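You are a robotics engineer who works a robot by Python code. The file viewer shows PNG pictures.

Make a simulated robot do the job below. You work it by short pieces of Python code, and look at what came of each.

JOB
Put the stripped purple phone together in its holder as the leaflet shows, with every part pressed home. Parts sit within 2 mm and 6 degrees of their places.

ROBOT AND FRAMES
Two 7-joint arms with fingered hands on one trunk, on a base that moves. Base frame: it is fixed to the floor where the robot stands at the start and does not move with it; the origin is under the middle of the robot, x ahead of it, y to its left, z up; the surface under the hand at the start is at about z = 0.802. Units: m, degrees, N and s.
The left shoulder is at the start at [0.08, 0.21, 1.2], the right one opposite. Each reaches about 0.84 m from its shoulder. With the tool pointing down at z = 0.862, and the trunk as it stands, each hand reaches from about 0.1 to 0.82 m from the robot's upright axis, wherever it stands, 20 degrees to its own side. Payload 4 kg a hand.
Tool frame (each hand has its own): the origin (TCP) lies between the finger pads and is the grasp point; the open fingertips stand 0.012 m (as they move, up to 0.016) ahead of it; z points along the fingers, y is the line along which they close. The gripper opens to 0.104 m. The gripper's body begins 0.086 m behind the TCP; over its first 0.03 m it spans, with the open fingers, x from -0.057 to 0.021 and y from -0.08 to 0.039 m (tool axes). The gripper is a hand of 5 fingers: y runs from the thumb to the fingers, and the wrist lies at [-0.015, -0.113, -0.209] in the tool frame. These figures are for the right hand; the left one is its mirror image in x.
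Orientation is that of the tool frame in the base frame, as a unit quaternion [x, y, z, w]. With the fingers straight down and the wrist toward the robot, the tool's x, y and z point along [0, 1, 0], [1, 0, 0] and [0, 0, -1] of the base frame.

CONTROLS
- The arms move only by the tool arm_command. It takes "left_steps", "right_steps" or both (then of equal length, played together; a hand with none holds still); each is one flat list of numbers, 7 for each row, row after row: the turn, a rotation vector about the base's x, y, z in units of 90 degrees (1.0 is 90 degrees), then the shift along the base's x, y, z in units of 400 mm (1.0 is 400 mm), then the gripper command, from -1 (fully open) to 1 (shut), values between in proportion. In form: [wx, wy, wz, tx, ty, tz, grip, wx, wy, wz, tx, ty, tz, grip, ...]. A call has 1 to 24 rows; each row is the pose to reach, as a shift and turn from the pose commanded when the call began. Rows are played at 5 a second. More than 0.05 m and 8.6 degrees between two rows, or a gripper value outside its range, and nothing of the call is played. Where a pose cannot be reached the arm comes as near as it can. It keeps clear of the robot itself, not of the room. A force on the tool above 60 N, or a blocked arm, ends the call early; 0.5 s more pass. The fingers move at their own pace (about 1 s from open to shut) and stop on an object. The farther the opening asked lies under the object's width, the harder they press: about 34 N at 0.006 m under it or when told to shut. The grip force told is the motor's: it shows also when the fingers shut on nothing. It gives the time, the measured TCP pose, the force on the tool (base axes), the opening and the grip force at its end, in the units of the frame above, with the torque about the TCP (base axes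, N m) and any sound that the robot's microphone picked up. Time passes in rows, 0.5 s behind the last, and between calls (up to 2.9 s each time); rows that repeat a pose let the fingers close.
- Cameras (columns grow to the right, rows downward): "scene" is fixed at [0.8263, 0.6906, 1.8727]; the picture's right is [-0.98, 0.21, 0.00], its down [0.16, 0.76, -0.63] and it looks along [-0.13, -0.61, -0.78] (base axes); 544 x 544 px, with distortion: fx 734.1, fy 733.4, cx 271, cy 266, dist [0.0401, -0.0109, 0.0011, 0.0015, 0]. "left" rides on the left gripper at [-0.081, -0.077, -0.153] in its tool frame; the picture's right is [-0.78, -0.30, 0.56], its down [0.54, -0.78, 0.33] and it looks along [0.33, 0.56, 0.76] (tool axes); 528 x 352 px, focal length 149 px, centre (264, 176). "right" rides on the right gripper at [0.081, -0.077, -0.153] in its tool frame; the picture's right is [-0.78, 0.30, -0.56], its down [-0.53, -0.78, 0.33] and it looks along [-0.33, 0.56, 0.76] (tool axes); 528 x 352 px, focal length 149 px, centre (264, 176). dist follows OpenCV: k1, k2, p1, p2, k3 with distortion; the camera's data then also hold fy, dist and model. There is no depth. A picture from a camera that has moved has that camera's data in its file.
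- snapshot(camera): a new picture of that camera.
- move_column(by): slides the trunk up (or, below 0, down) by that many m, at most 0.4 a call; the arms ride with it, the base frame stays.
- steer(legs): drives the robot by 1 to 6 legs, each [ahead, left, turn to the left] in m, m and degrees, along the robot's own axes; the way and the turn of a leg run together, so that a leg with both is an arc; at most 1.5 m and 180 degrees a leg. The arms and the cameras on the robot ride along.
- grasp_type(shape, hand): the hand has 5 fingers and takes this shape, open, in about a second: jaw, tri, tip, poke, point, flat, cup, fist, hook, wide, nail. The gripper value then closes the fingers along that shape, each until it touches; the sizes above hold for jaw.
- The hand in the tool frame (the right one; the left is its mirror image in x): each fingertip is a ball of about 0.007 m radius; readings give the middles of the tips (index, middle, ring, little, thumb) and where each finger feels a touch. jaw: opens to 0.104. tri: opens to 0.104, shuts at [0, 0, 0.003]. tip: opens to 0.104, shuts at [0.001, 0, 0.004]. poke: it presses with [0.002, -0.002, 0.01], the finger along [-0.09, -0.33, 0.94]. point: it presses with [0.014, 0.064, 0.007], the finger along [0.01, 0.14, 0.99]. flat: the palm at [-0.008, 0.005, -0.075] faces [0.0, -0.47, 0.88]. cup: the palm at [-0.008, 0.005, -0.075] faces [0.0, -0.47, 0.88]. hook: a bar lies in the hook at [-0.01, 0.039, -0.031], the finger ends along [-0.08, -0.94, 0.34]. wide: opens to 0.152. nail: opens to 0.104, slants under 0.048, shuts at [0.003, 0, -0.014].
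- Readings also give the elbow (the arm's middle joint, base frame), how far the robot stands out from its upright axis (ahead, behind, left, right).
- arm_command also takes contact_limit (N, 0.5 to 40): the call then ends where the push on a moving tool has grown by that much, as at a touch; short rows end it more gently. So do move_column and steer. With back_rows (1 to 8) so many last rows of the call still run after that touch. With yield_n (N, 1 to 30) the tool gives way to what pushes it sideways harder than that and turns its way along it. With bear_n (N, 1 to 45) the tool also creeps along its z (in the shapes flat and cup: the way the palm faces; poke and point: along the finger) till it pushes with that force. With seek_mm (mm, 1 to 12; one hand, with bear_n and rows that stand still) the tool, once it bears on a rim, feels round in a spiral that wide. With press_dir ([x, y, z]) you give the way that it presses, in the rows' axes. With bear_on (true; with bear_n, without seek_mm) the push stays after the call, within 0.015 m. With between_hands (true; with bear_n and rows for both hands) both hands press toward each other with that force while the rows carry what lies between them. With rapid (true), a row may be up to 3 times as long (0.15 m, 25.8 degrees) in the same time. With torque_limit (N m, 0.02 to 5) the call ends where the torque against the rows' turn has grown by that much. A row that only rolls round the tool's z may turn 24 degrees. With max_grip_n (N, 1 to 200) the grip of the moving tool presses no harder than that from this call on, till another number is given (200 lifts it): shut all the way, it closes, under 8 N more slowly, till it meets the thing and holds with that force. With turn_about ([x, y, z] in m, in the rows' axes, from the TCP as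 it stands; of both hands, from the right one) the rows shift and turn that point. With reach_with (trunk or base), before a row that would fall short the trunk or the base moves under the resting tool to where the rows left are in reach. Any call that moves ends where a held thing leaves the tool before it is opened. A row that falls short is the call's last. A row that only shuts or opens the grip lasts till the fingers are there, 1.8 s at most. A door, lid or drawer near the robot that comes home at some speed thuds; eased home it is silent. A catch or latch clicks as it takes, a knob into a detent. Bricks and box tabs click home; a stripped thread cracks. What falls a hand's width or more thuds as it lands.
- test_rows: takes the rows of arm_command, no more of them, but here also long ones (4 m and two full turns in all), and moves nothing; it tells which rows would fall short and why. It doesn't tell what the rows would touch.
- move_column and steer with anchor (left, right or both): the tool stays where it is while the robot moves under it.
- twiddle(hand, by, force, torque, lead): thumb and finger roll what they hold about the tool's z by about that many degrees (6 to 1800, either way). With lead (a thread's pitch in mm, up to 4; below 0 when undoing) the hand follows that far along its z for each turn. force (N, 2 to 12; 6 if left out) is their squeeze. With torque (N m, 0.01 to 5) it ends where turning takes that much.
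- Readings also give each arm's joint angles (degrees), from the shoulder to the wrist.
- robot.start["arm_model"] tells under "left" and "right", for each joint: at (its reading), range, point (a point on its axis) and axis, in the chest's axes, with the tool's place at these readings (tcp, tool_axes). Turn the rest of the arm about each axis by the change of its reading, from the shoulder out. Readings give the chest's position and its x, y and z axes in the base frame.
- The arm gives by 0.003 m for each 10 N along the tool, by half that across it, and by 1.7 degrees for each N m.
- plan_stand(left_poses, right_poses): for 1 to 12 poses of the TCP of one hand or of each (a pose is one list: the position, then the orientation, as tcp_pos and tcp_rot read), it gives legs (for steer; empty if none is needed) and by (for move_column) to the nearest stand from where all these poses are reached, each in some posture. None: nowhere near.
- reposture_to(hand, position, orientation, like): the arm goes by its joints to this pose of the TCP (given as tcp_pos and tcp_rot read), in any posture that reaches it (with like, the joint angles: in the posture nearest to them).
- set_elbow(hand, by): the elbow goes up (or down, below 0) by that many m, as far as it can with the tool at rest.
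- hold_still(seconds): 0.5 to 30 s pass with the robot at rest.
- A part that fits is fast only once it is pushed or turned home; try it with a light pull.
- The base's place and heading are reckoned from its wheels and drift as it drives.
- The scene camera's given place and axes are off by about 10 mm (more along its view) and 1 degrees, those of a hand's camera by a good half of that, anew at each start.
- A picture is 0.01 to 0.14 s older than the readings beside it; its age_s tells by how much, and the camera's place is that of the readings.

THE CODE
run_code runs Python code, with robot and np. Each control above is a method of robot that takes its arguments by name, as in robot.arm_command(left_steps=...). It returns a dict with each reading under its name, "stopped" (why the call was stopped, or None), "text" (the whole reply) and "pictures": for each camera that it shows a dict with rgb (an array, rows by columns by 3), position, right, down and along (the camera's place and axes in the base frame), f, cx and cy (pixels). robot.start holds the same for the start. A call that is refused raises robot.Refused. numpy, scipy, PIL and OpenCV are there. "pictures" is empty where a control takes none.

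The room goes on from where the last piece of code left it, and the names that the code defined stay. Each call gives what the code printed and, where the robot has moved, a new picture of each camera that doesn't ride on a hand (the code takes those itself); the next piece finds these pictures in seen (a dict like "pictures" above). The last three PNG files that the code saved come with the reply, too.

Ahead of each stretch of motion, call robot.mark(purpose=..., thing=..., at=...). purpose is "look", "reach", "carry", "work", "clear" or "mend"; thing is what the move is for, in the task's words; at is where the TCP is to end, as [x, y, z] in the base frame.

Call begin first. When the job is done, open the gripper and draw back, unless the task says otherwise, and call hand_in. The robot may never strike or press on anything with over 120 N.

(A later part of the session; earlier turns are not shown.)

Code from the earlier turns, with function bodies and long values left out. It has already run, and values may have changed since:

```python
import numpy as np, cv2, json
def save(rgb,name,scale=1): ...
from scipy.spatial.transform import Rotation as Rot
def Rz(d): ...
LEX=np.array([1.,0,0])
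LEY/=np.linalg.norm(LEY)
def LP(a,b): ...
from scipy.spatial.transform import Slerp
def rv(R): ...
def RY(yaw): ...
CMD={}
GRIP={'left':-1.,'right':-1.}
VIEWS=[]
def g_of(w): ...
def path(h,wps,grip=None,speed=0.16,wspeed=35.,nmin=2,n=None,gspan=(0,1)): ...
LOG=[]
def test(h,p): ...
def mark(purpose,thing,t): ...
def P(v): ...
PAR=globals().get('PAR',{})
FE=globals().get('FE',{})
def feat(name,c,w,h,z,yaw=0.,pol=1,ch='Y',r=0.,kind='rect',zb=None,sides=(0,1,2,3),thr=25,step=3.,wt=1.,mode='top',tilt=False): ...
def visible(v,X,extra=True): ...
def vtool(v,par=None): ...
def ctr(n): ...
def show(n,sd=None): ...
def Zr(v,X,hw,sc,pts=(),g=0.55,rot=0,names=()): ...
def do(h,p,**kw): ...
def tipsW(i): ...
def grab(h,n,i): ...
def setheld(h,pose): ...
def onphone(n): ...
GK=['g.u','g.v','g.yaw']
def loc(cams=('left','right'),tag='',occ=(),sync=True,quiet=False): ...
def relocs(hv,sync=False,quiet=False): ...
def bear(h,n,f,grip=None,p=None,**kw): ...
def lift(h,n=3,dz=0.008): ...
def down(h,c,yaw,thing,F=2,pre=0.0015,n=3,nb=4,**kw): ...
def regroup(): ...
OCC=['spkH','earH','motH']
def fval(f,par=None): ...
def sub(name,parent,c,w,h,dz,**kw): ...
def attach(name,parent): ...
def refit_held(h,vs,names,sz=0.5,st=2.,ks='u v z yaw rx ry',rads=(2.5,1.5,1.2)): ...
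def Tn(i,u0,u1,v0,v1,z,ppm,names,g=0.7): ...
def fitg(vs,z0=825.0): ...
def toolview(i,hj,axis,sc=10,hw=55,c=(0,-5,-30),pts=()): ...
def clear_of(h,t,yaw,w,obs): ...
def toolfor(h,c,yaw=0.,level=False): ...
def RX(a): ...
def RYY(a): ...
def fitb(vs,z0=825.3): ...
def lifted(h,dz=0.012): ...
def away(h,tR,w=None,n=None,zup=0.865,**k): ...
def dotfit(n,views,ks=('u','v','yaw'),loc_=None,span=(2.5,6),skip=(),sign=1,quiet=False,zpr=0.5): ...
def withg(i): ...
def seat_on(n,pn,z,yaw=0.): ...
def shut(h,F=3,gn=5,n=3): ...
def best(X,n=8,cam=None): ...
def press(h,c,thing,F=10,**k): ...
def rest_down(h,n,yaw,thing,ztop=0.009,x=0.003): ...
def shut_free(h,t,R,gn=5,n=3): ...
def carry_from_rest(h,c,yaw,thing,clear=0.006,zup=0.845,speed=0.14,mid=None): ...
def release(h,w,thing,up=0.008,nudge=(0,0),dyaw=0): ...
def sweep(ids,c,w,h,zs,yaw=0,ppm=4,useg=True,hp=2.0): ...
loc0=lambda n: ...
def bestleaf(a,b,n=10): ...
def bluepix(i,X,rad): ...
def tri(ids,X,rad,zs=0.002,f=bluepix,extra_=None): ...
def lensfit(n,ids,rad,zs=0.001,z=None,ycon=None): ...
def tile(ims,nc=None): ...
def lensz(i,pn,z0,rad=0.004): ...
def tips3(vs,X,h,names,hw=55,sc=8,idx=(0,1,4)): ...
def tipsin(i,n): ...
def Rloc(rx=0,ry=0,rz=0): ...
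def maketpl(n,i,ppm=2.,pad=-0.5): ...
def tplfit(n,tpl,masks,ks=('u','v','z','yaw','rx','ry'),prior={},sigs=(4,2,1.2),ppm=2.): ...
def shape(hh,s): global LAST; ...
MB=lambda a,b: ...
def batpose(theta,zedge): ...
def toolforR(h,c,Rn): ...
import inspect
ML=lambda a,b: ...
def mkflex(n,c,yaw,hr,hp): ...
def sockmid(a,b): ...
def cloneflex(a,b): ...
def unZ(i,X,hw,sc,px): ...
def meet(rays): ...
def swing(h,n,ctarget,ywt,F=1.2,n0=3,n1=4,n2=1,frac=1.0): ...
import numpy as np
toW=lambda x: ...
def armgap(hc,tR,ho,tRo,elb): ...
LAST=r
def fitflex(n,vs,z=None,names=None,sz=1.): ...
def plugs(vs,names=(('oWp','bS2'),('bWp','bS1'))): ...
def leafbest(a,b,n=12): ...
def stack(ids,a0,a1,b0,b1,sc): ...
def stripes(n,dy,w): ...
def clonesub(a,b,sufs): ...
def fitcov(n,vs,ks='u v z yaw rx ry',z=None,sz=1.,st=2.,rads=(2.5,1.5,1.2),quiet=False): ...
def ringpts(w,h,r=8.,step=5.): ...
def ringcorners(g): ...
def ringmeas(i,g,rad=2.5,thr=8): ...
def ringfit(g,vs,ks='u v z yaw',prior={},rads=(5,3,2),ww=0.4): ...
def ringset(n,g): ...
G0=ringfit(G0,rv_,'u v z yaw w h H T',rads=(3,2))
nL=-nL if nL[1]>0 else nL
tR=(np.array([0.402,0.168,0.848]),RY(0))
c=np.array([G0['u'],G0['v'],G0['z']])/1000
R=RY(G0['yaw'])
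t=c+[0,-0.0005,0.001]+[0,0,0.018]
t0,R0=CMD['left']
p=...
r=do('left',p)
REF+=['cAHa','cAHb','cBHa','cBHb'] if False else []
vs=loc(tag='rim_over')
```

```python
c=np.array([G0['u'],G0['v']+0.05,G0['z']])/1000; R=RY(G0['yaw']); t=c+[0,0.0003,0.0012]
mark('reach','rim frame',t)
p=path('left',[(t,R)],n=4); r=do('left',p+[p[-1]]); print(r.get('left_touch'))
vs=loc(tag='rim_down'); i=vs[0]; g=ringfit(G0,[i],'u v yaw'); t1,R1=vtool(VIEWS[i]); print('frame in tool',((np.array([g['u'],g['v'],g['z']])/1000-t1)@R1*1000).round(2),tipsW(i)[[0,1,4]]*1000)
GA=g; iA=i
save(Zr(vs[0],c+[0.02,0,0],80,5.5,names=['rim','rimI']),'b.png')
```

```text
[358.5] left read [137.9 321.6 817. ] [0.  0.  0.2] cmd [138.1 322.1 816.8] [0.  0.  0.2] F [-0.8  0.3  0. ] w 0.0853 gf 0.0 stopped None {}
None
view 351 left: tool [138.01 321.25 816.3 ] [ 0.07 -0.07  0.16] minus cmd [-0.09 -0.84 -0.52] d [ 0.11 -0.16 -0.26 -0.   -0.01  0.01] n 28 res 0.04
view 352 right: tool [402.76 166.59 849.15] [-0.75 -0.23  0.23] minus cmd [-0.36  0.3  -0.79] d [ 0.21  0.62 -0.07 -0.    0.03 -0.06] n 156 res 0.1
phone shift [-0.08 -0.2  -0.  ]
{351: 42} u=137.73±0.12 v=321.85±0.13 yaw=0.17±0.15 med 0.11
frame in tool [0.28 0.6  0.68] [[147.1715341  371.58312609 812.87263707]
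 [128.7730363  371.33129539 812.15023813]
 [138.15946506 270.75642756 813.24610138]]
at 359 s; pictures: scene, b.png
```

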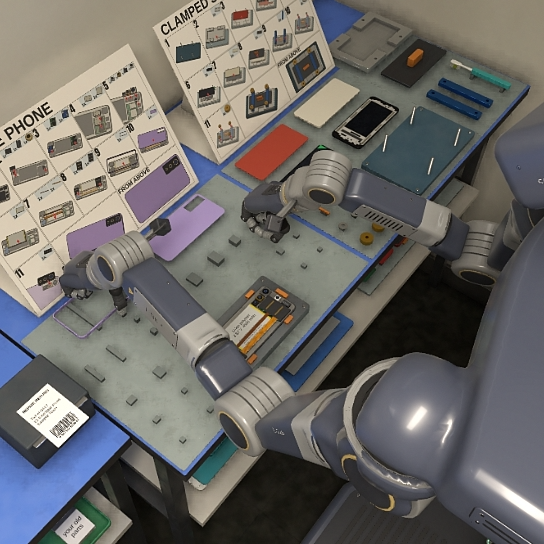

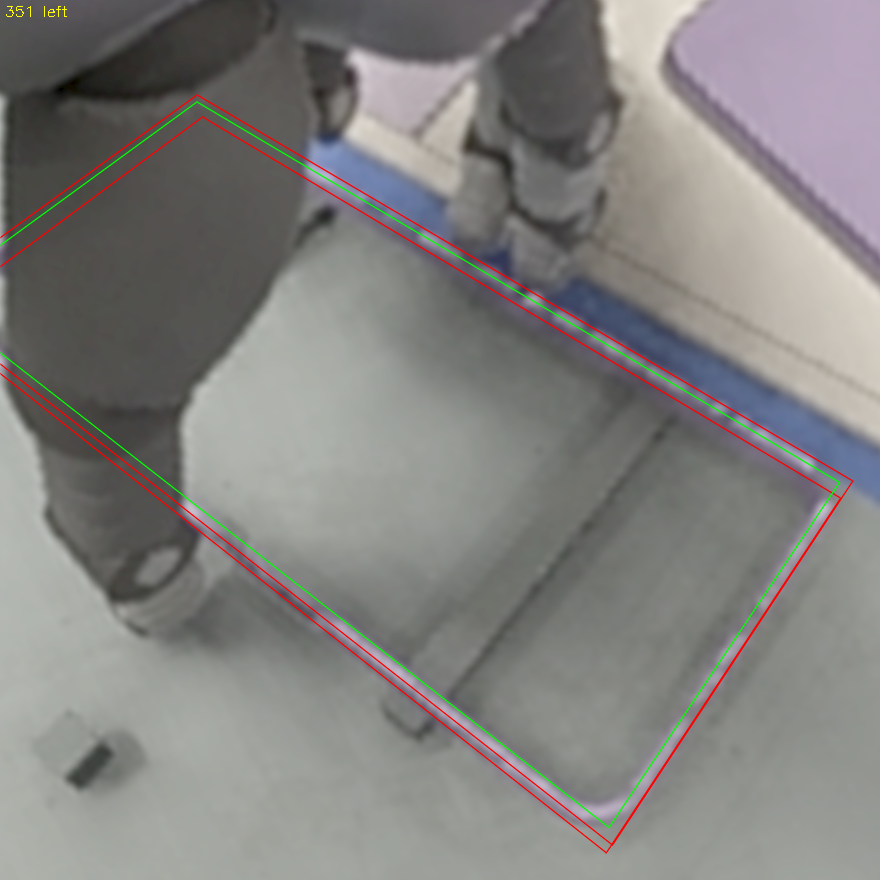

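```python
t=np.r_[t[0]-0.0002,t[1]+0.0003,0.8165]
r=do('left',[(t,R,g_of(0.071))]*3,max_grip_n=8); print(r.get('left_touch'),[r['left_fingertips'][k] for k in (0,1,4)])
vs=loc(tag='rim_shut',sync=False); i=vs[0]; g=ringfit(G0,[i],'u v yaw'); t1,R1=vtool(VIEWS[i]); print('frame in tool',((np.array([g['u'],g['v'],g['z']])/1000-t1)@R1*1000).round(2),g['yaw']-rv(R1)[2])
ringset('rimH',g); grab('left','rimH',i); CMD['left']=(np.r_[t1[:2],CMD['left'][0][2]],R1)
save(Zr(vs[0],c+[0.02,0,0],80,5.5,names=['rimH','rimHI']),'b.png')
```

```text
[359.6] left read [137.9 323.1 815.9] [0.  0.  0.2] cmd [137.9 322.4 816.5] [0.  0.  0.2] F [-0.7 -0.   0. ] w 0.0766 gf 8.2 stopped None {'left_mean force': [0.15, 0.07, 0.18], 'left_touch': [[-0.009, 0.0402, 0.0046], [0.0091, 0.0399, 0.0033], None, None, [0.0001, -0.0372, 0.0027]], 'right_mean force': [-0.16, 0.03, 0.11]}
[[-0.009, 0.0402, 0.0046], [0.0091, 0.0399, 0.0033], None, None, [0.0001, -0.0372, 0.0027]] [[-0.0093, 0.0455, 0.0055], [0.0096, 0.0448, 0.004], [-0.0008, -0.0428, 0.0035]]
view 353 left: tool [137.92 323.02 816.06] [ 0.01 -0.02  0.16] minus cmd [ 0.03  0.63 -0.44] d [-0.1  -0.21 -0.02 -0.    0.01  0.  ] n 23 res 0.05
view 354 right: tool [402.75 166.52 849.21] [-0.76 -0.22  0.24] minus cmd [-0.01 -0.07  0.05] d [ 0.2   0.61 -0.02 -0.    0.04 -0.05] n 157 res 0.09
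phone shift [-0.09 -0.19  0.01]
{353: 40} u=137.57±0.12 v=325.36±0.15 yaw=0.42±0.16 med 0.07
frame in tool [0.35 2.34 0.43] 0.26768901614572116
in hand [0.35 2.34 0.43] yaw 0.27
at 360 s; pictures: scene, b.png
```

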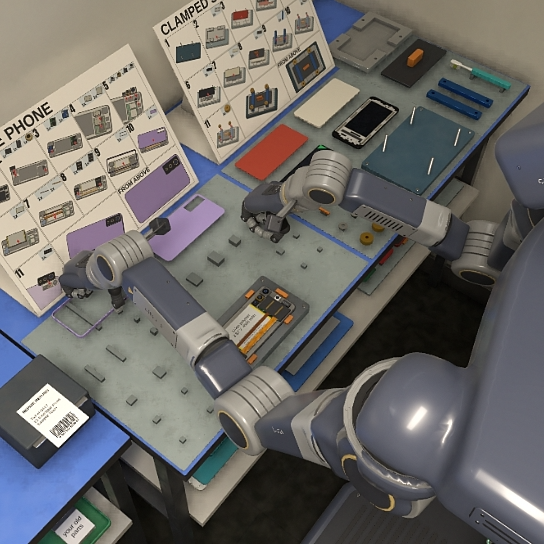

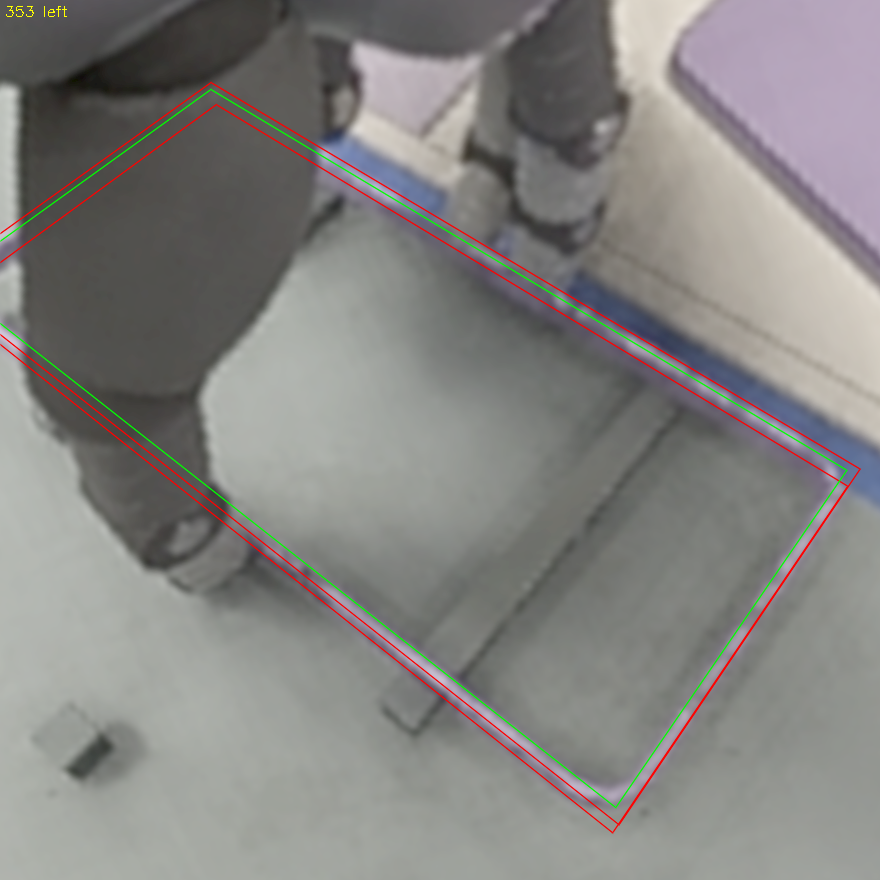

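```python
def clampbox():
    g={n:fval(FE[n]) for n in ('c1','c2','c3','c4','c5','c6')}
    v_=(g['c1']['v']+g['c2']['v']+g['c3']['v']+g['c4']['v'])/4; u_=(g['c5']['u']+g['c6']['u'])/2; return u_,v_
print(clampbox()); show('Pout')
c=ctr('Pout').copy(); c[2]=0.8303; yw=fval(FE['Pout'])['yaw']
t,R=toolfor('left',c+[0,0,0.008],yw); t0,R0=CMD['left']
p0=[(t0+[0,0,0.003],R0,GRIP['left']),(t0+[0,-0.001,0.010],R0,GRIP['left'])]
sv=CMD['left']; CMD['left']=(p0[-1][0],R0)
p=p0+path('left',[(np.array([0.141,0.300,0.845]),R0),(np.array([0.160,0.200,0.852]),R),(np.array([0.205,0.105,0.850]),R),(t+[-0.006,0.002,0.004],R),(t,R)],speed=0.13); CMD['left']=sv
print(len(p),min(np.linalg.norm(q[0]+q[1]@np.array([-0.081,-0.077,-0.153])-(CMD['right'][0]+CMD['right'][1]@np.array([0.081,-0.077,-0.153]))) for q in p)); test('left',p)
print(LAST['left_joint angles'],toW(LAST['left_elbow']))
```

```text
(np.float64(251.02956418295116), np.float64(73.6694258625514))
Pout u=250.81 v=73.49 w=160.83 h=72.59 z=824.10 yaw=0.17 t=0.00
14 0.06504946390532218
every row is in reach
left fingertips at the last pose, as now bent (base frame): [[0.72, -0.013, 0.834], [0.733, -0.002, 0.835], [0.711, 0.048, 0.897], [0.719, 0.056, 0.903], [0.669, 0.059, 0.836]]
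[-8.4, 47.2, -2.1, 47.8, -5.7, -58.4, 12.0] [ 0.06930035 -0.0873409   0.9807    ]
at 360 s; pictures: scene
```

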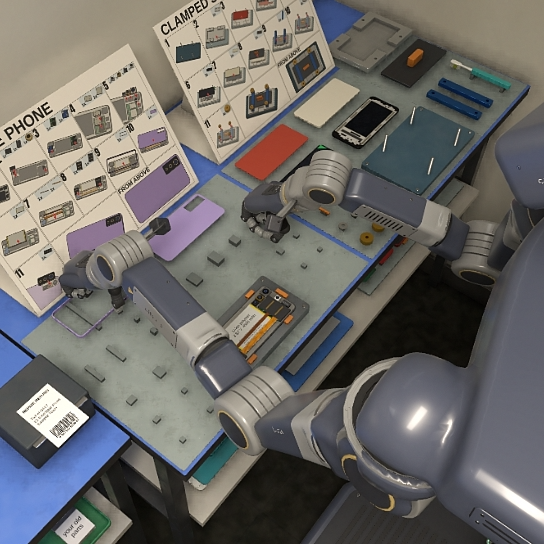

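```python
mark('carry','rim frame',t-[0,0,0.008])
r=do('left',p); print(r.get('left_touch'))
vs=loc(tag='rim_over_phone'); print(vs); setheld('left',vtool(VIEWS[vs[0]]))
def ringget(n): 
    g=dict(G0); g.update({k:PAR[n+'.'+k] for k in ('u','v','z','yaw','rx','ry')}); return g
g=ringget('rimH'); print({k:round(v,2) for k,v in g.items()})
g=ringfit(g,vs,'u v z yaw rx ry',{'z':(g['z'],1.),'rx':(0,1.5),'ry':(0,1.5)}); ringset('rimH',g); show('Pout')
save(np.hstack([Zr(i,ctr('rimH')+[0.03,0,0],72,5,names=['rimH','rimHI']) for i in vs]),'b.png')
```

```text
[362.9] left read [251.9  70.4 838.9] [-0.2  0.4  0.2] cmd [251.2  71.2 838.7] [-0.  -0.  -0.1] F [ 0.4 -0.   0.5] w 0.0747 gf 8.1 stopped None {'left_touch': [[-0.0081, 0.039, 0.0038], [0.0085, 0.0392, 0.0041], None, None, [0.0002, -0.0385, 0.0037]]}
[[-0.0081, 0.039, 0.0038], [0.0085, 0.0392, 0.0041], None, None, [0.0002, -0.0385, 0.0037]]
view 355 left: tool [252.64  69.63 838.86] [-0.11  0.5   0.18] minus cmd [ 1.48 -1.52  0.13] d [ 0.64 -1.2   0.34  0.07  0.09  0.  ] n 200 res 0.08
view 356 right: tool [402.87 166.52 849.03] [-0.66 -0.24  0.25] minus cmd [ 0.11 -0.08 -0.13] d [ 0.05  0.52 -0.09  0.09  0.01 -0.04] n 123 res 0.15
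phone shift [-0.23 -0.2   0.05]
[355, 356]
{'u': 252.28, 'v': 71.97, 'w': 165.17, 'h': 77.51, 'z': 838.43, 'yaw': 0.45, 'rx': -0.11, 'ry': 0.53, 'H': 6.34, 'T': 1.72}
{355: 53, 356: 37} u=252.13±0.12 v=71.07±0.14 z=837.99±0.22 yaw=0.59±0.14 rx=-0.68±0.39 ry=-0.27±0.22 med 0.14
Pout u=250.66 v=73.48 w=160.83 h=72.59 z=824.10 yaw=0.22 t=0.00
at 363 s; pictures: scene, b.png
```

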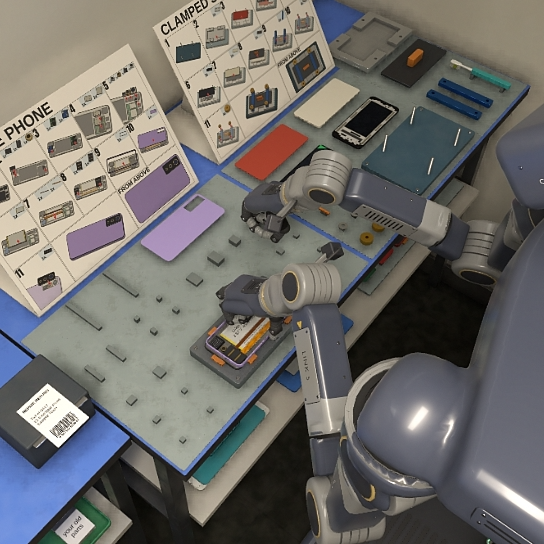

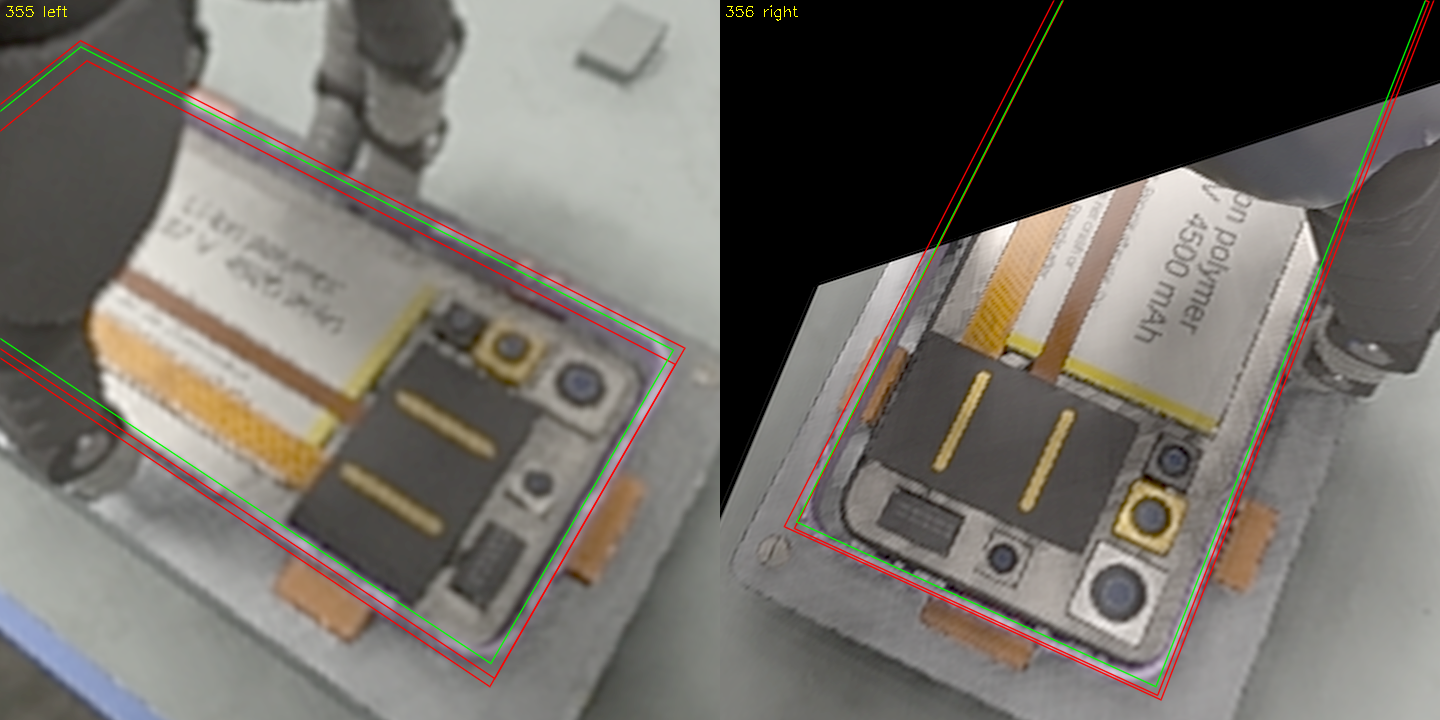

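```python
for nm,cc,w_,h_ in (('rN',(0,-37.9),165,2.2),('rF',(0,37.9),165,2.2),('rL',(-81.7,0),2.2,77),('rR',(81.7,0),2.2,77)):
    sub(nm,'rimH',cc,w_,h_,0.); PAR[nm+'.t']=6.3
PAR['cAH.rx']=0; PAR['cAH.ry']=0; PAR['cBH.rx']=0; PAR['cBH.ry']=0
for s in 'ab': attach('cAH'+s,'cAH'); attach('cBH'+s,'cBH')
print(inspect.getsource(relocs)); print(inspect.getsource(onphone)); print(OCC)
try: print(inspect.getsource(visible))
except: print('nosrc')
```

```text
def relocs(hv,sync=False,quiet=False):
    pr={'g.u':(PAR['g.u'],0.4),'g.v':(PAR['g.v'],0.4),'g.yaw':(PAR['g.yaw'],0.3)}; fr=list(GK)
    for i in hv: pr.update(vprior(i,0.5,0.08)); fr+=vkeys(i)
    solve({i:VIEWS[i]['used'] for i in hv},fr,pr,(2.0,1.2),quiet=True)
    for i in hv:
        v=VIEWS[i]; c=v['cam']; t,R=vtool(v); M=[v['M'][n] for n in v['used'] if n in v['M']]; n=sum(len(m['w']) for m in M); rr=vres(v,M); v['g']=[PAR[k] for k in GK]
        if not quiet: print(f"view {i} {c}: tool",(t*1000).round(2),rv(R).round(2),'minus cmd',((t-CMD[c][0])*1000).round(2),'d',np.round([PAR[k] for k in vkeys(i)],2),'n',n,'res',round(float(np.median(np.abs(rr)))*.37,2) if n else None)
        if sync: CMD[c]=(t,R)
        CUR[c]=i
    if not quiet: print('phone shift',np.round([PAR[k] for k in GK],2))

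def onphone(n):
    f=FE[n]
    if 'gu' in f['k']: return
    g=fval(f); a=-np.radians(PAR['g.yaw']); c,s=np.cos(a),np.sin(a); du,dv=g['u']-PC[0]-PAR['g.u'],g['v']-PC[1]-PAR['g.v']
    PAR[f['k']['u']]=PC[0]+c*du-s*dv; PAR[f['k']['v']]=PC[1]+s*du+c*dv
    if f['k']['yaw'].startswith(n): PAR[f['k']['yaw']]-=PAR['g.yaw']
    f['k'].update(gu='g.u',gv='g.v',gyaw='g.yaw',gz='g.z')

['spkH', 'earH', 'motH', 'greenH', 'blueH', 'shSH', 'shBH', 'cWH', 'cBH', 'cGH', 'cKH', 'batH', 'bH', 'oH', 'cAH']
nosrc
at 363 s; pictures: none, as the robot has not moved
```

```python
show('cGH'); g=fval(FE['PcL'])
feat('cLH',(g['u'],g['v']),16,16,828.,g['yaw'],1,'Y',zb=None); PAR['cLH.t']=5.; onphone('cLH'); OCC.append('cLH')
for s in 'ab': attach('cAH'+s,'cAH'); attach('cBH'+s,'cBH')
REF0=list(REF); REF+=['cAHa','cAHb','cBHa','cBHb']
ROC=['rN','rF','rL','rR']
vs=loc(tag='rim_over_phone2',occ=ROC); print(vs,[{n:len(m['w']) for n,m in VIEWS[i]['M'].items() if len(m['w'])} for i in vs])
g=ringget('rimH'); g=ringfit(g,vs,'u v z yaw rx ry',{'z':(g['z'],1.),'rx':(0,1.5),'ry':(0,1.5)},rads=(2.5,2)); ringset('rimH',g); show('Pout'); grab('left','rimH',vs[0])
```

```text
cGH u=303.75 v=96.72 w=12.00 h=12.00 z=826.55 yaw=0.22 t=3.10
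view 357 left: tool [252.5   69.59 838.73] [-0.09  0.46  0.17] minus cmd [-0.14 -0.04 -0.14] d [ 0.49 -1.24  0.2   0.09  0.04 -0.  ] n 150 res 0.06
view 358 right: tool [402.93 166.6  849.18] [-0.73 -0.21  0.23] minus cmd [0.06 0.08 0.15] d [ 0.11  0.6   0.06  0.02  0.04 -0.06] n 90 res 0.08
phone shift [-0.17 -0.24  0.03]
[357, 358] [{'Pout': 14, 'c4': 2, 'c6': 8, 'hold': 23, 'mat': 83, 'back': 19, 'lens': 1}, {'Pout': 13, 'c2': 9, 'c6': 7, 'mat': 42, 'back': 19}]
{357: 51, 358: 37} u=252.03±0.15 v=71.17±0.13 z=837.94±0.23 yaw=0.57±0.13 rx=-0.81±0.39 ry=-0.40±0.23 med 0.14
Pout u=250.73 v=73.44 w=160.83 h=72.59 z=824.10 yaw=0.20 t=0.00
in hand [0.46 1.58 0.79] yaw 0.39
at 363 s; pictures: none, as the robot has not moved
```

```python
for n in ('cAHa','cAHb','cBHa','cBHb'): REF.remove(n)
def stripecheck(vs):
    clonesub('cAH','tmpA','ab')
    for k in ('gu','gv','gyaw','gz'): FE['tmpA']['k'].pop(k,None)
    for s in 'ab': attach('tmpA'+s,'tmpA')
    for i in vs:
        for k in ('u','v','yaw'): PAR['tmpA.'+k]=fval(FE['cAH'])[k]
        fitcov('tmpA',[i],'u v'); print('  view',i,'cover minus model',((ctr('tmpA')-ctr('cAH'))*1000).round(2))
stripecheck(vs)
def rimtarget(z):
    c=ctr('Pout')*1000; cb=clampbox(); c[:2]=0.6*c[:2]+0.4*np.array(cb); c[2]=z; return c/1000,fval(FE['Pout'])['yaw']
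c,yw=rimtarget(832.8); t,R=toolfor('left',c,yw); print(c*1000,yw,t*1000,rv(R))
mark('carry','rim frame',t-[0,0,0.0025])
p=path('left',[(t+[0,0,0.003],R),(t,R)],n=4); r=do('left',p+[p[-1]])
vs=loc(tag='rim_low',occ=ROC); print(vs); setheld('left',vtool(VIEWS[vs[0]]))
g=ringget('rimH'); print({k:round(v,2) for k,v in g.items()})
g=ringfit(g,vs,'u v z yaw rx ry',{'z':(g['z'],.5),'rx':(g['rx'],.5),'ry':(g['ry'],.5)},rads=(2.5,2)); ringset('rimH',g); show('Pout'); stripecheck(vs)
save(np.hstack([Zr(i,ctr('rimH')+[0.045,0,0],55,6.5) for i in vs]),'b.png')
```

```text
fit {357: (48, 0.06)}
tmpA u=301.48±0.14 v=63.02±0.06 w=30.16 h=49.14 z=828.51 yaw=-0.05 t=0.00
  view 357 cover minus model [-0.46  0.17  0.  ]
fit {358: (48, 0.07)}
tmpA u=301.85±0.06 v=62.83±0.02 w=30.16 h=49.14 z=828.51 yaw=-0.05 t=0.00
  view 358 cover minus model [-0.09 -0.03  0.  ]
[250.84827659  73.53077823 832.8       ] 0.19872230964718815 [251.30062115  71.94722978 833.59133022] [ 0.          0.         -0.19680838]
[364.0] left read [249.6  73.1 833.9] [ 0.1 -0.  -0.5] cmd [251.3  71.9 833.6] [ 0.   0.  -0.2] F [-0.9 -0.3 -0.3] w 0.0747 gf 7.8 stopped None {'left_touch': [[-0.008, 0.0384, 0.0046], [0.0099, 0.0393, 0.0039], None, None, [0.0002, -0.0375, 0.0031]]}
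view 359 left: tool [249.88  72.88 834.24] [ 0.17  0.06 -0.34] minus cmd [-1.42  0.94  0.64] d [-0.26 -0.56  0.21  0.11  0.07  0.1 ] n 169 res 0.06
view 360 right: tool [402.77 166.5  849.28] [-0.74 -0.21  0.23] minus cmd [-0.16 -0.1   0.1 ] d [ 0.08  0.66  0.06  0.02  0.04 -0.06] n 83 res 0.08
phone shift [-0.17 -0.2  -0.01]
[359, 360]
{'u': 249.43, 'v': 74.47, 'w': 165.17, 'h': 77.51, 'z': 833.45, 'yaw': 0.05, 'rx': -0.56, 'ry': -0.8, 'H': 6.34, 'T': 1.72}
{359: 56, 360: 38} u=249.98±0.16 v=74.20±0.15 z=833.70±0.26 yaw=-0.00±0.15 rx=-0.17±0.37 ry=-0.44±0.27 med 0.18
Pout u=250.73 v=73.49 w=160.83 h=72.59 z=824.10 yaw=0.15 t=0.00
fit {359: (48, 0.06)}
tmpA u=301.64±0.14 v=63.02±0.06 w=30.16 h=49.14 z=828.51 yaw=-0.10 t=0.00
  view 359 cover minus model [-0.3   0.16  0.  ]
fit {360: (48, 0.06)}
tmpA u=301.76±0.06 v=62.86±0.02 w=30.16 h=49.14 z=828.51 yaw=-0.10 t=0.00
  view 360 cover minus model [-0.17  0.    0.  ]
at 364 s; pictures: scene, b.png
```

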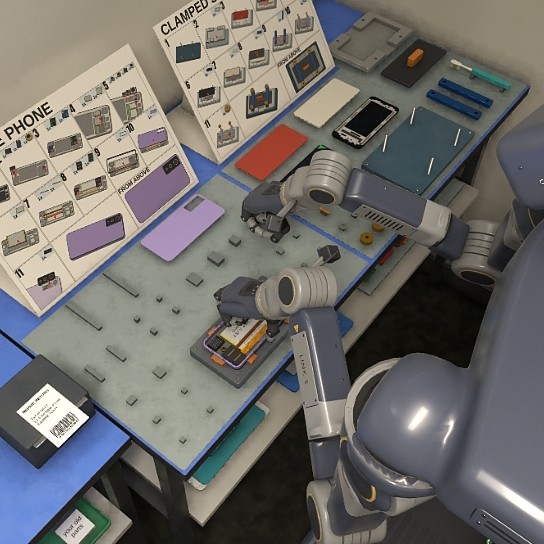

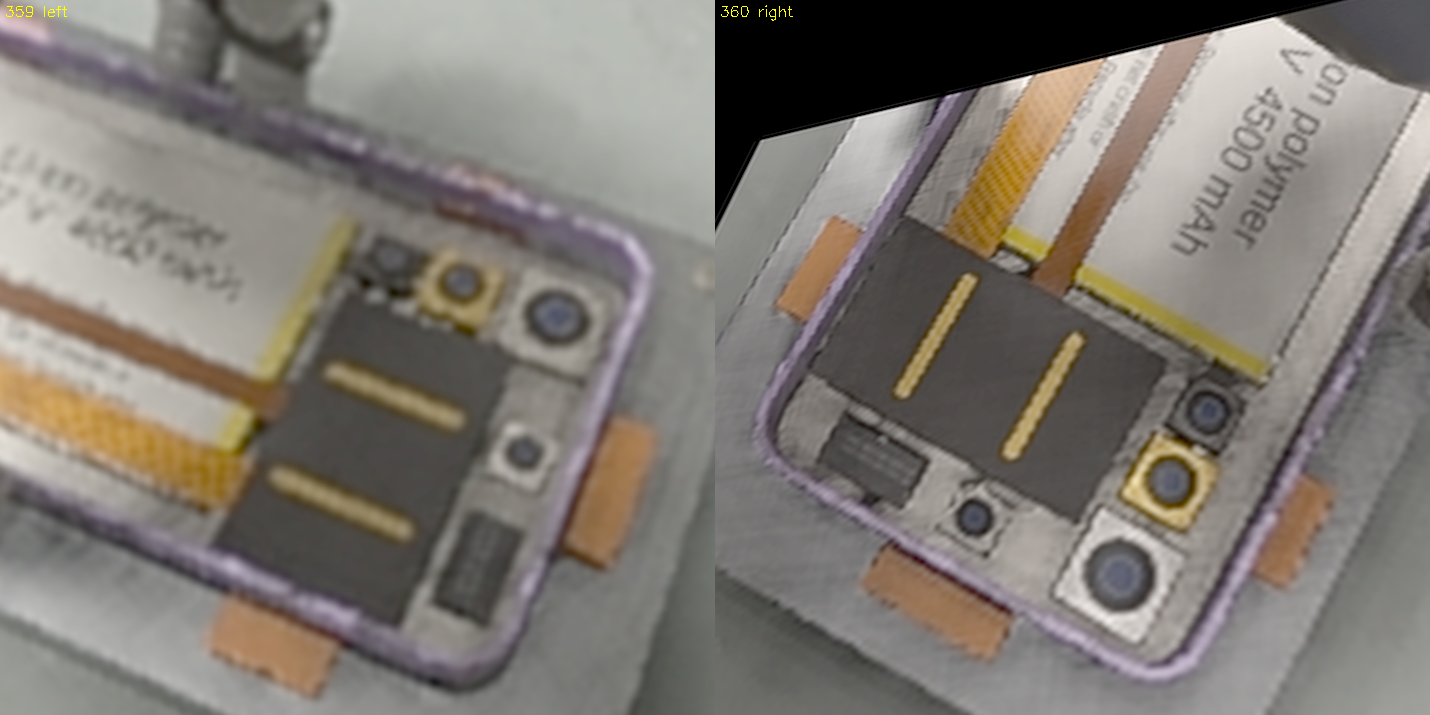

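```python
gm=dict(g); gm.update(u=249.7,v=74.3,z=833.55,yaw=0.02,rx=-0.3,ry=-0.5); ringset('rimH',gm); grab('left','rimH',359)
c,yw=rimtarget(832.0); t,R=toolfor('left',c,yw); print(c*1000,yw,t*1000,rv(R))
p=path('left',[(t,R)],n=2); r=do('left',p+[p[-1]])
def rimlook(tag,sync=True):
    vs=loc(tag=tag,occ=ROC,sync=sync); setheld('left',vtool(VIEWS[vs[0]]))
    g=ringget('rimH'); print('model',{k:round(g[k],2) for k in ('u','v','z','yaw','rx','ry')})
    g2=ringfit(g,vs,'u v z yaw rx ry',{'z':(g['z'],.5),'rx':(g['rx'],.5),'ry':(g['ry'],.5)},rads=(2.5,2)); show('Pout')
    save(np.hstack([Zr(i,ctr('rimH')+[0.045,0,0],55,6.5) for i in vs]),'b.png'); return vs,g,g2
vs,g,g2=rimlook('rim_low2')
```

```text
in hand [0.19 1.41 0.69] yaw 0.36
[250.84875093  73.56019546 832.        ] 0.15382262112090686 [251.03279246  72.14625845 832.69030784] [ 0.          0.         -0.21140435]
[364.8] left read [251.1  72.3 833.2] [ 0.1  0.1 -0.5] cmd [251.   72.1 832.7] [ 0.   0.  -0.2] F [-0.8 -0.1  0.2] w 0.0747 gf 8.1 stopped None {'left_touch': [[-0.0073, 0.0388, 0.0037], [0.0092, 0.04, 0.0046], None, None, [-0.0003, -0.0376, 0.0038]]}
view 361 left: tool [251.46  71.91 832.33] [ 0.2   0.07 -0.36] minus cmd [ 0.42 -0.24 -0.36] d [ 0.27  0.08 -0.43  0.14  0.05  0.07] n 164 res 0.06
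view 362 right: tool [402.77 166.55 849.28] [-0.72 -0.21  0.25] minus cmd [0.   0.05 0.01] d [ 0.08  0.64  0.07  0.03  0.04 -0.03] n 87 res 0.1
phone shift [-0.17  0.16 -0.  ]
model {'u': 251.27, 'v': 73.32, 'z': 831.64, 'yaw': -0.0, 'rx': -0.27, 'ry': -0.49}
{361: 55, 362: 38} u=251.11±0.11 v=73.35±0.14 z=832.11±0.24 yaw=-0.07±0.14 rx=-0.10±0.40 ry=-0.68±0.24 med 0.15
Pout u=250.73 v=73.84 w=160.83 h=72.59 z=824.10 yaw=0.16 t=0.00
at 365 s; pictures: scene, b.png
```

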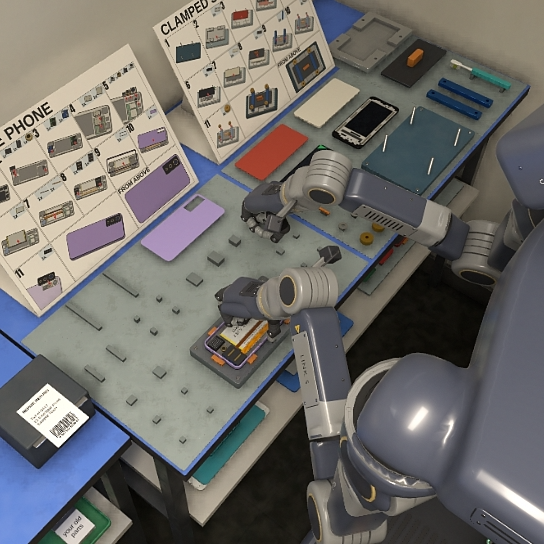

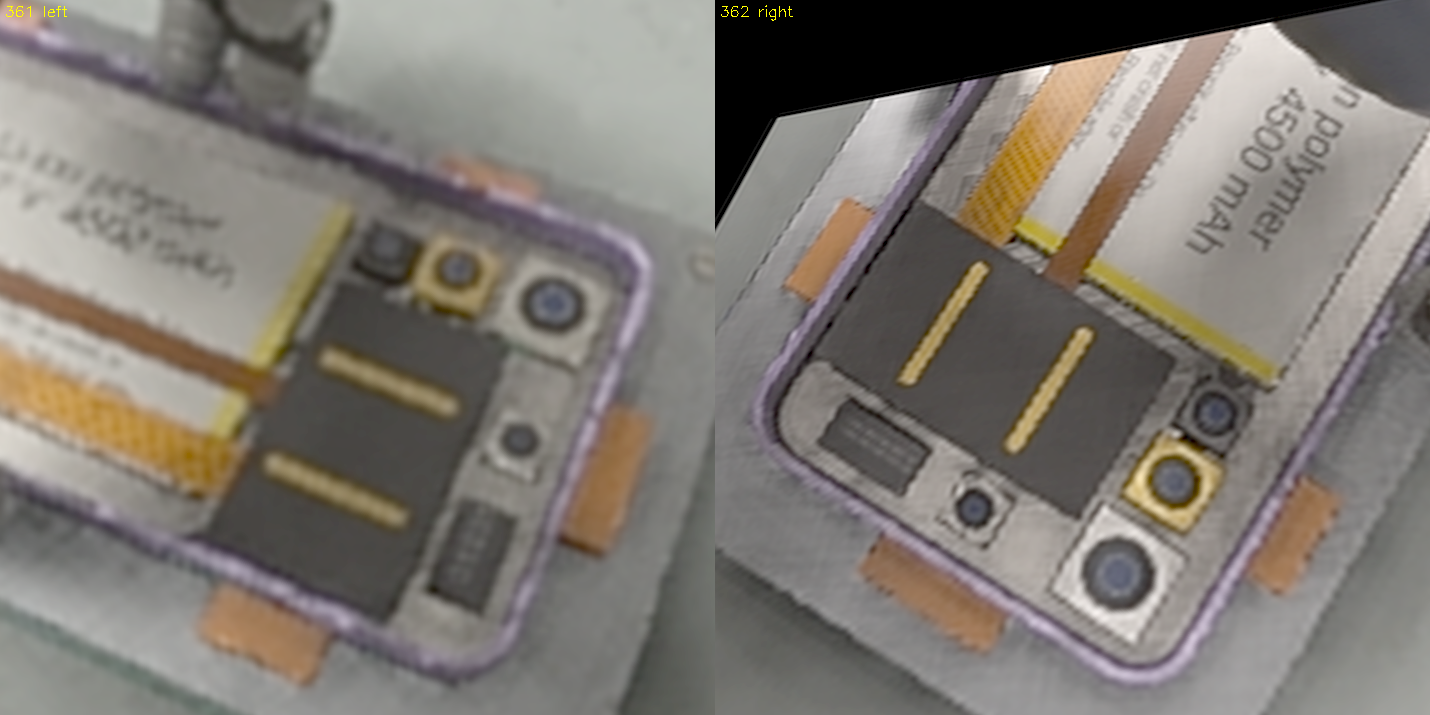

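```python
for k,val in zip(GK,(-0.2,-0.2,0.0)): PAR[k]=val
REF.remove('Pout')
t0,R0=CMD['left']; t=t0+[-0.00025,0.00015,-0.0008]; R=Rz(0.15)@R0
r=bear('left',0,1.5,p=[(t+[0,0,0.0005],R,GRIP['left'])]+[(t,R,GRIP['left'])]*5); print(r.get('left_touch'),r.get('heard'),r['left_moment'])
vs,g,g2=rimlook('rim_touch',sync=False); CMD['left']=(np.r_[vtool(VIEWS[vs[0]])[0][:2],CMD['left'][0][2]],vtool(VIEWS[vs[0]])[1]); print(tipsW(vs[0])[[0,1,4]]*1000)
```

```text
[366.3] left read [251.1  72.1 833. ] [ 0.  -0.3  0.1] cmd [251.2  72.1 831.5] [ 0.2  0.1 -0.2] F [-0.2  0.3  2.4] w 0.0755 gf 8.2 stopped None {'left_mean force': [-0.1, -0.45, 2.23], 'left_touch': [[-0.0089, 0.0405, 0.0053], [0.0101, 0.0416, 0.0076], None, None, [-0.0002, -0.0364, 0.0033]], 'right_mean force': [-0.2, 0.01, -0.17]}
[[-0.0089, 0.0405, 0.0053], [0.0101, 0.0416, 0.0076], None, None, [-0.0002, -0.0364, 0.0033]] None [-0.06, -0.06, 0.01]
view 363 left: tool [251.5   71.82 832.02] [ 0.18 -0.19  0.11] minus cmd [ 0.29 -0.23 -0.28] d [-0.   -0.75 -0.29  0.11  0.06 -0.02] n 154 res 0.06
view 364 right: tool [402.92 166.52 849.24] [-0.74 -0.2   0.25] minus cmd [ 0.15 -0.04 -0.04] d [ 0.2   0.64  0.03  0.02  0.06 -0.04] n 85 res 0.1
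phone shift [-0.2 -0.2  0. ]
model {'u': 251.31, 'v': 73.24, 'z': 831.34, 'yaw': 0.48, 'rx': -0.29, 'ry': -0.75}
{363: 56, 364: 39} u=251.27±0.11 v=73.38±0.12 z=831.82±0.24 yaw=0.09±0.13 rx=-0.30±0.41 ry=-0.13±0.25 med 0.16
Pout u=250.70 v=73.48 w=160.83 h=72.59 z=824.10 yaw=0.16 t=0.00
[[260.0249691  116.45391012 827.19239321]
 [242.22010459 116.31399336 828.73421777]
 [252.39240845  29.03451051 828.39347149]]
at 366 s; pictures: scene, b.png
```

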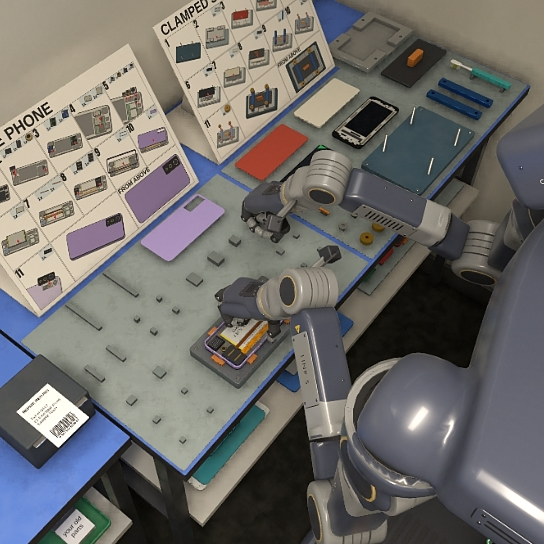

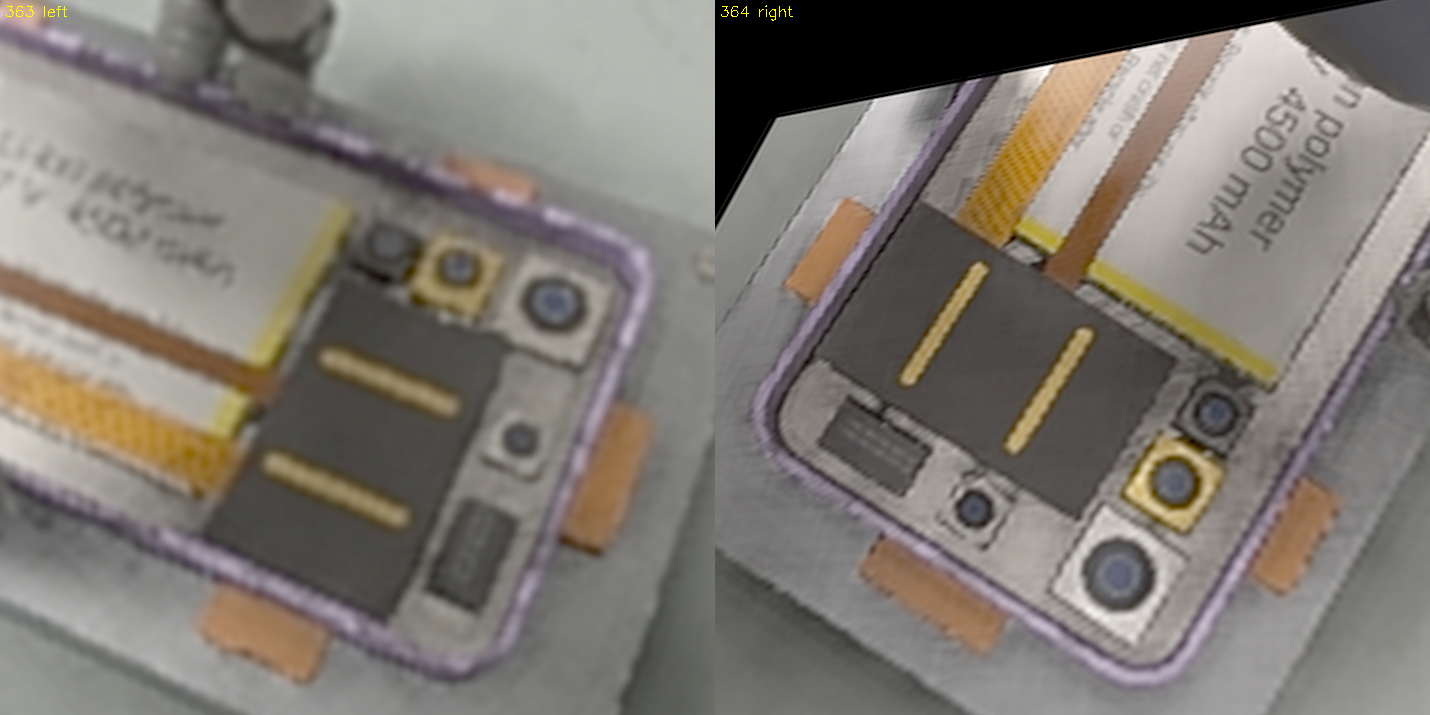

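```python
t0,R0=CMD['left']; t=np.r_[t0[0]-0.0004,t0[1]+0.0003,0.8322]
mark('clear','rim frame',t+[0,0,0.014])
r=do('left',[(t,R0,GRIP['left']),(t,R0,GRIP['left']),(t,R0,g_of(0.077)),(t,R0,g_of(0.081)),(t+[0,0,0.0005],R0,g_of(0.086)),(t+[0,0,0.006],R0,g_of(0.086)),(t+[0,0,0.014],R0,g_of(0.086))]); print(r.get('heard'),r.get('left_touch'))
g=ringget('rimH'); g.update(u=250.9,v=73.5,z=830.3,yaw=0.15,rx=0.,ry=0.); ringset('rimH',g)
vs=loc(tag='rim_released',occ=ROC); print(vs)
g=ringfit(g,vs,'u v z yaw rx ry',{'z':(g['z'],1.5),'rx':(0,1.5),'ry':(0,1.)},rads=(3,2.5,2)); ringset('rimH',g); show('Pout')
save(np.hstack([Zr(i,ctr('rimH')+[0.03,0,0],65,5.5) for i in vs]),'b.png')
save(np.hstack([Zr(i,ctr('rimH')+[0.03,0,0],65,5.5,names=['rimH','rimHI']) for i in vs]),'a.png')
```

```text
[368.6] left read [250.7  72.5 845.7] [-0.1 -0.2  0.2] cmd [251.1  72.1 846.2] [ 0.2 -0.2  0.1] F [1.1 0.1 0.4] w 0.0869 gf 0.1 stopped None {}
None None
view 365 left: tool [251.83  71.94 845.16] [-0.   -0.22  0.13] minus cmd [ 0.74 -0.18 -1.04] d [ 0.52 -0.56  0.03  0.06  0.06 -0.01] n 142 res 0.06
view 366 right: tool [402.91 166.53 849.27] [-0.72 -0.2   0.24] minus cmd [ 0.14 -0.02 -0.02] d [ 0.16  0.61  0.05  0.03  0.05 -0.04] n 84 res 0.08
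phone shift [-0.2 -0.2  0. ]
[365, 366]
{365: 55, 366: 42} u=251.06±0.13 v=73.23±0.15 z=831.22±0.27 yaw=0.25±0.15 rx=-0.09±0.47 ry=0.05±0.33 med 0.15
Pout u=250.70 v=73.48 w=160.83 h=72.59 z=824.10 yaw=0.16 t=0.00
at 369 s; pictures: scene, b.png, a.png
```

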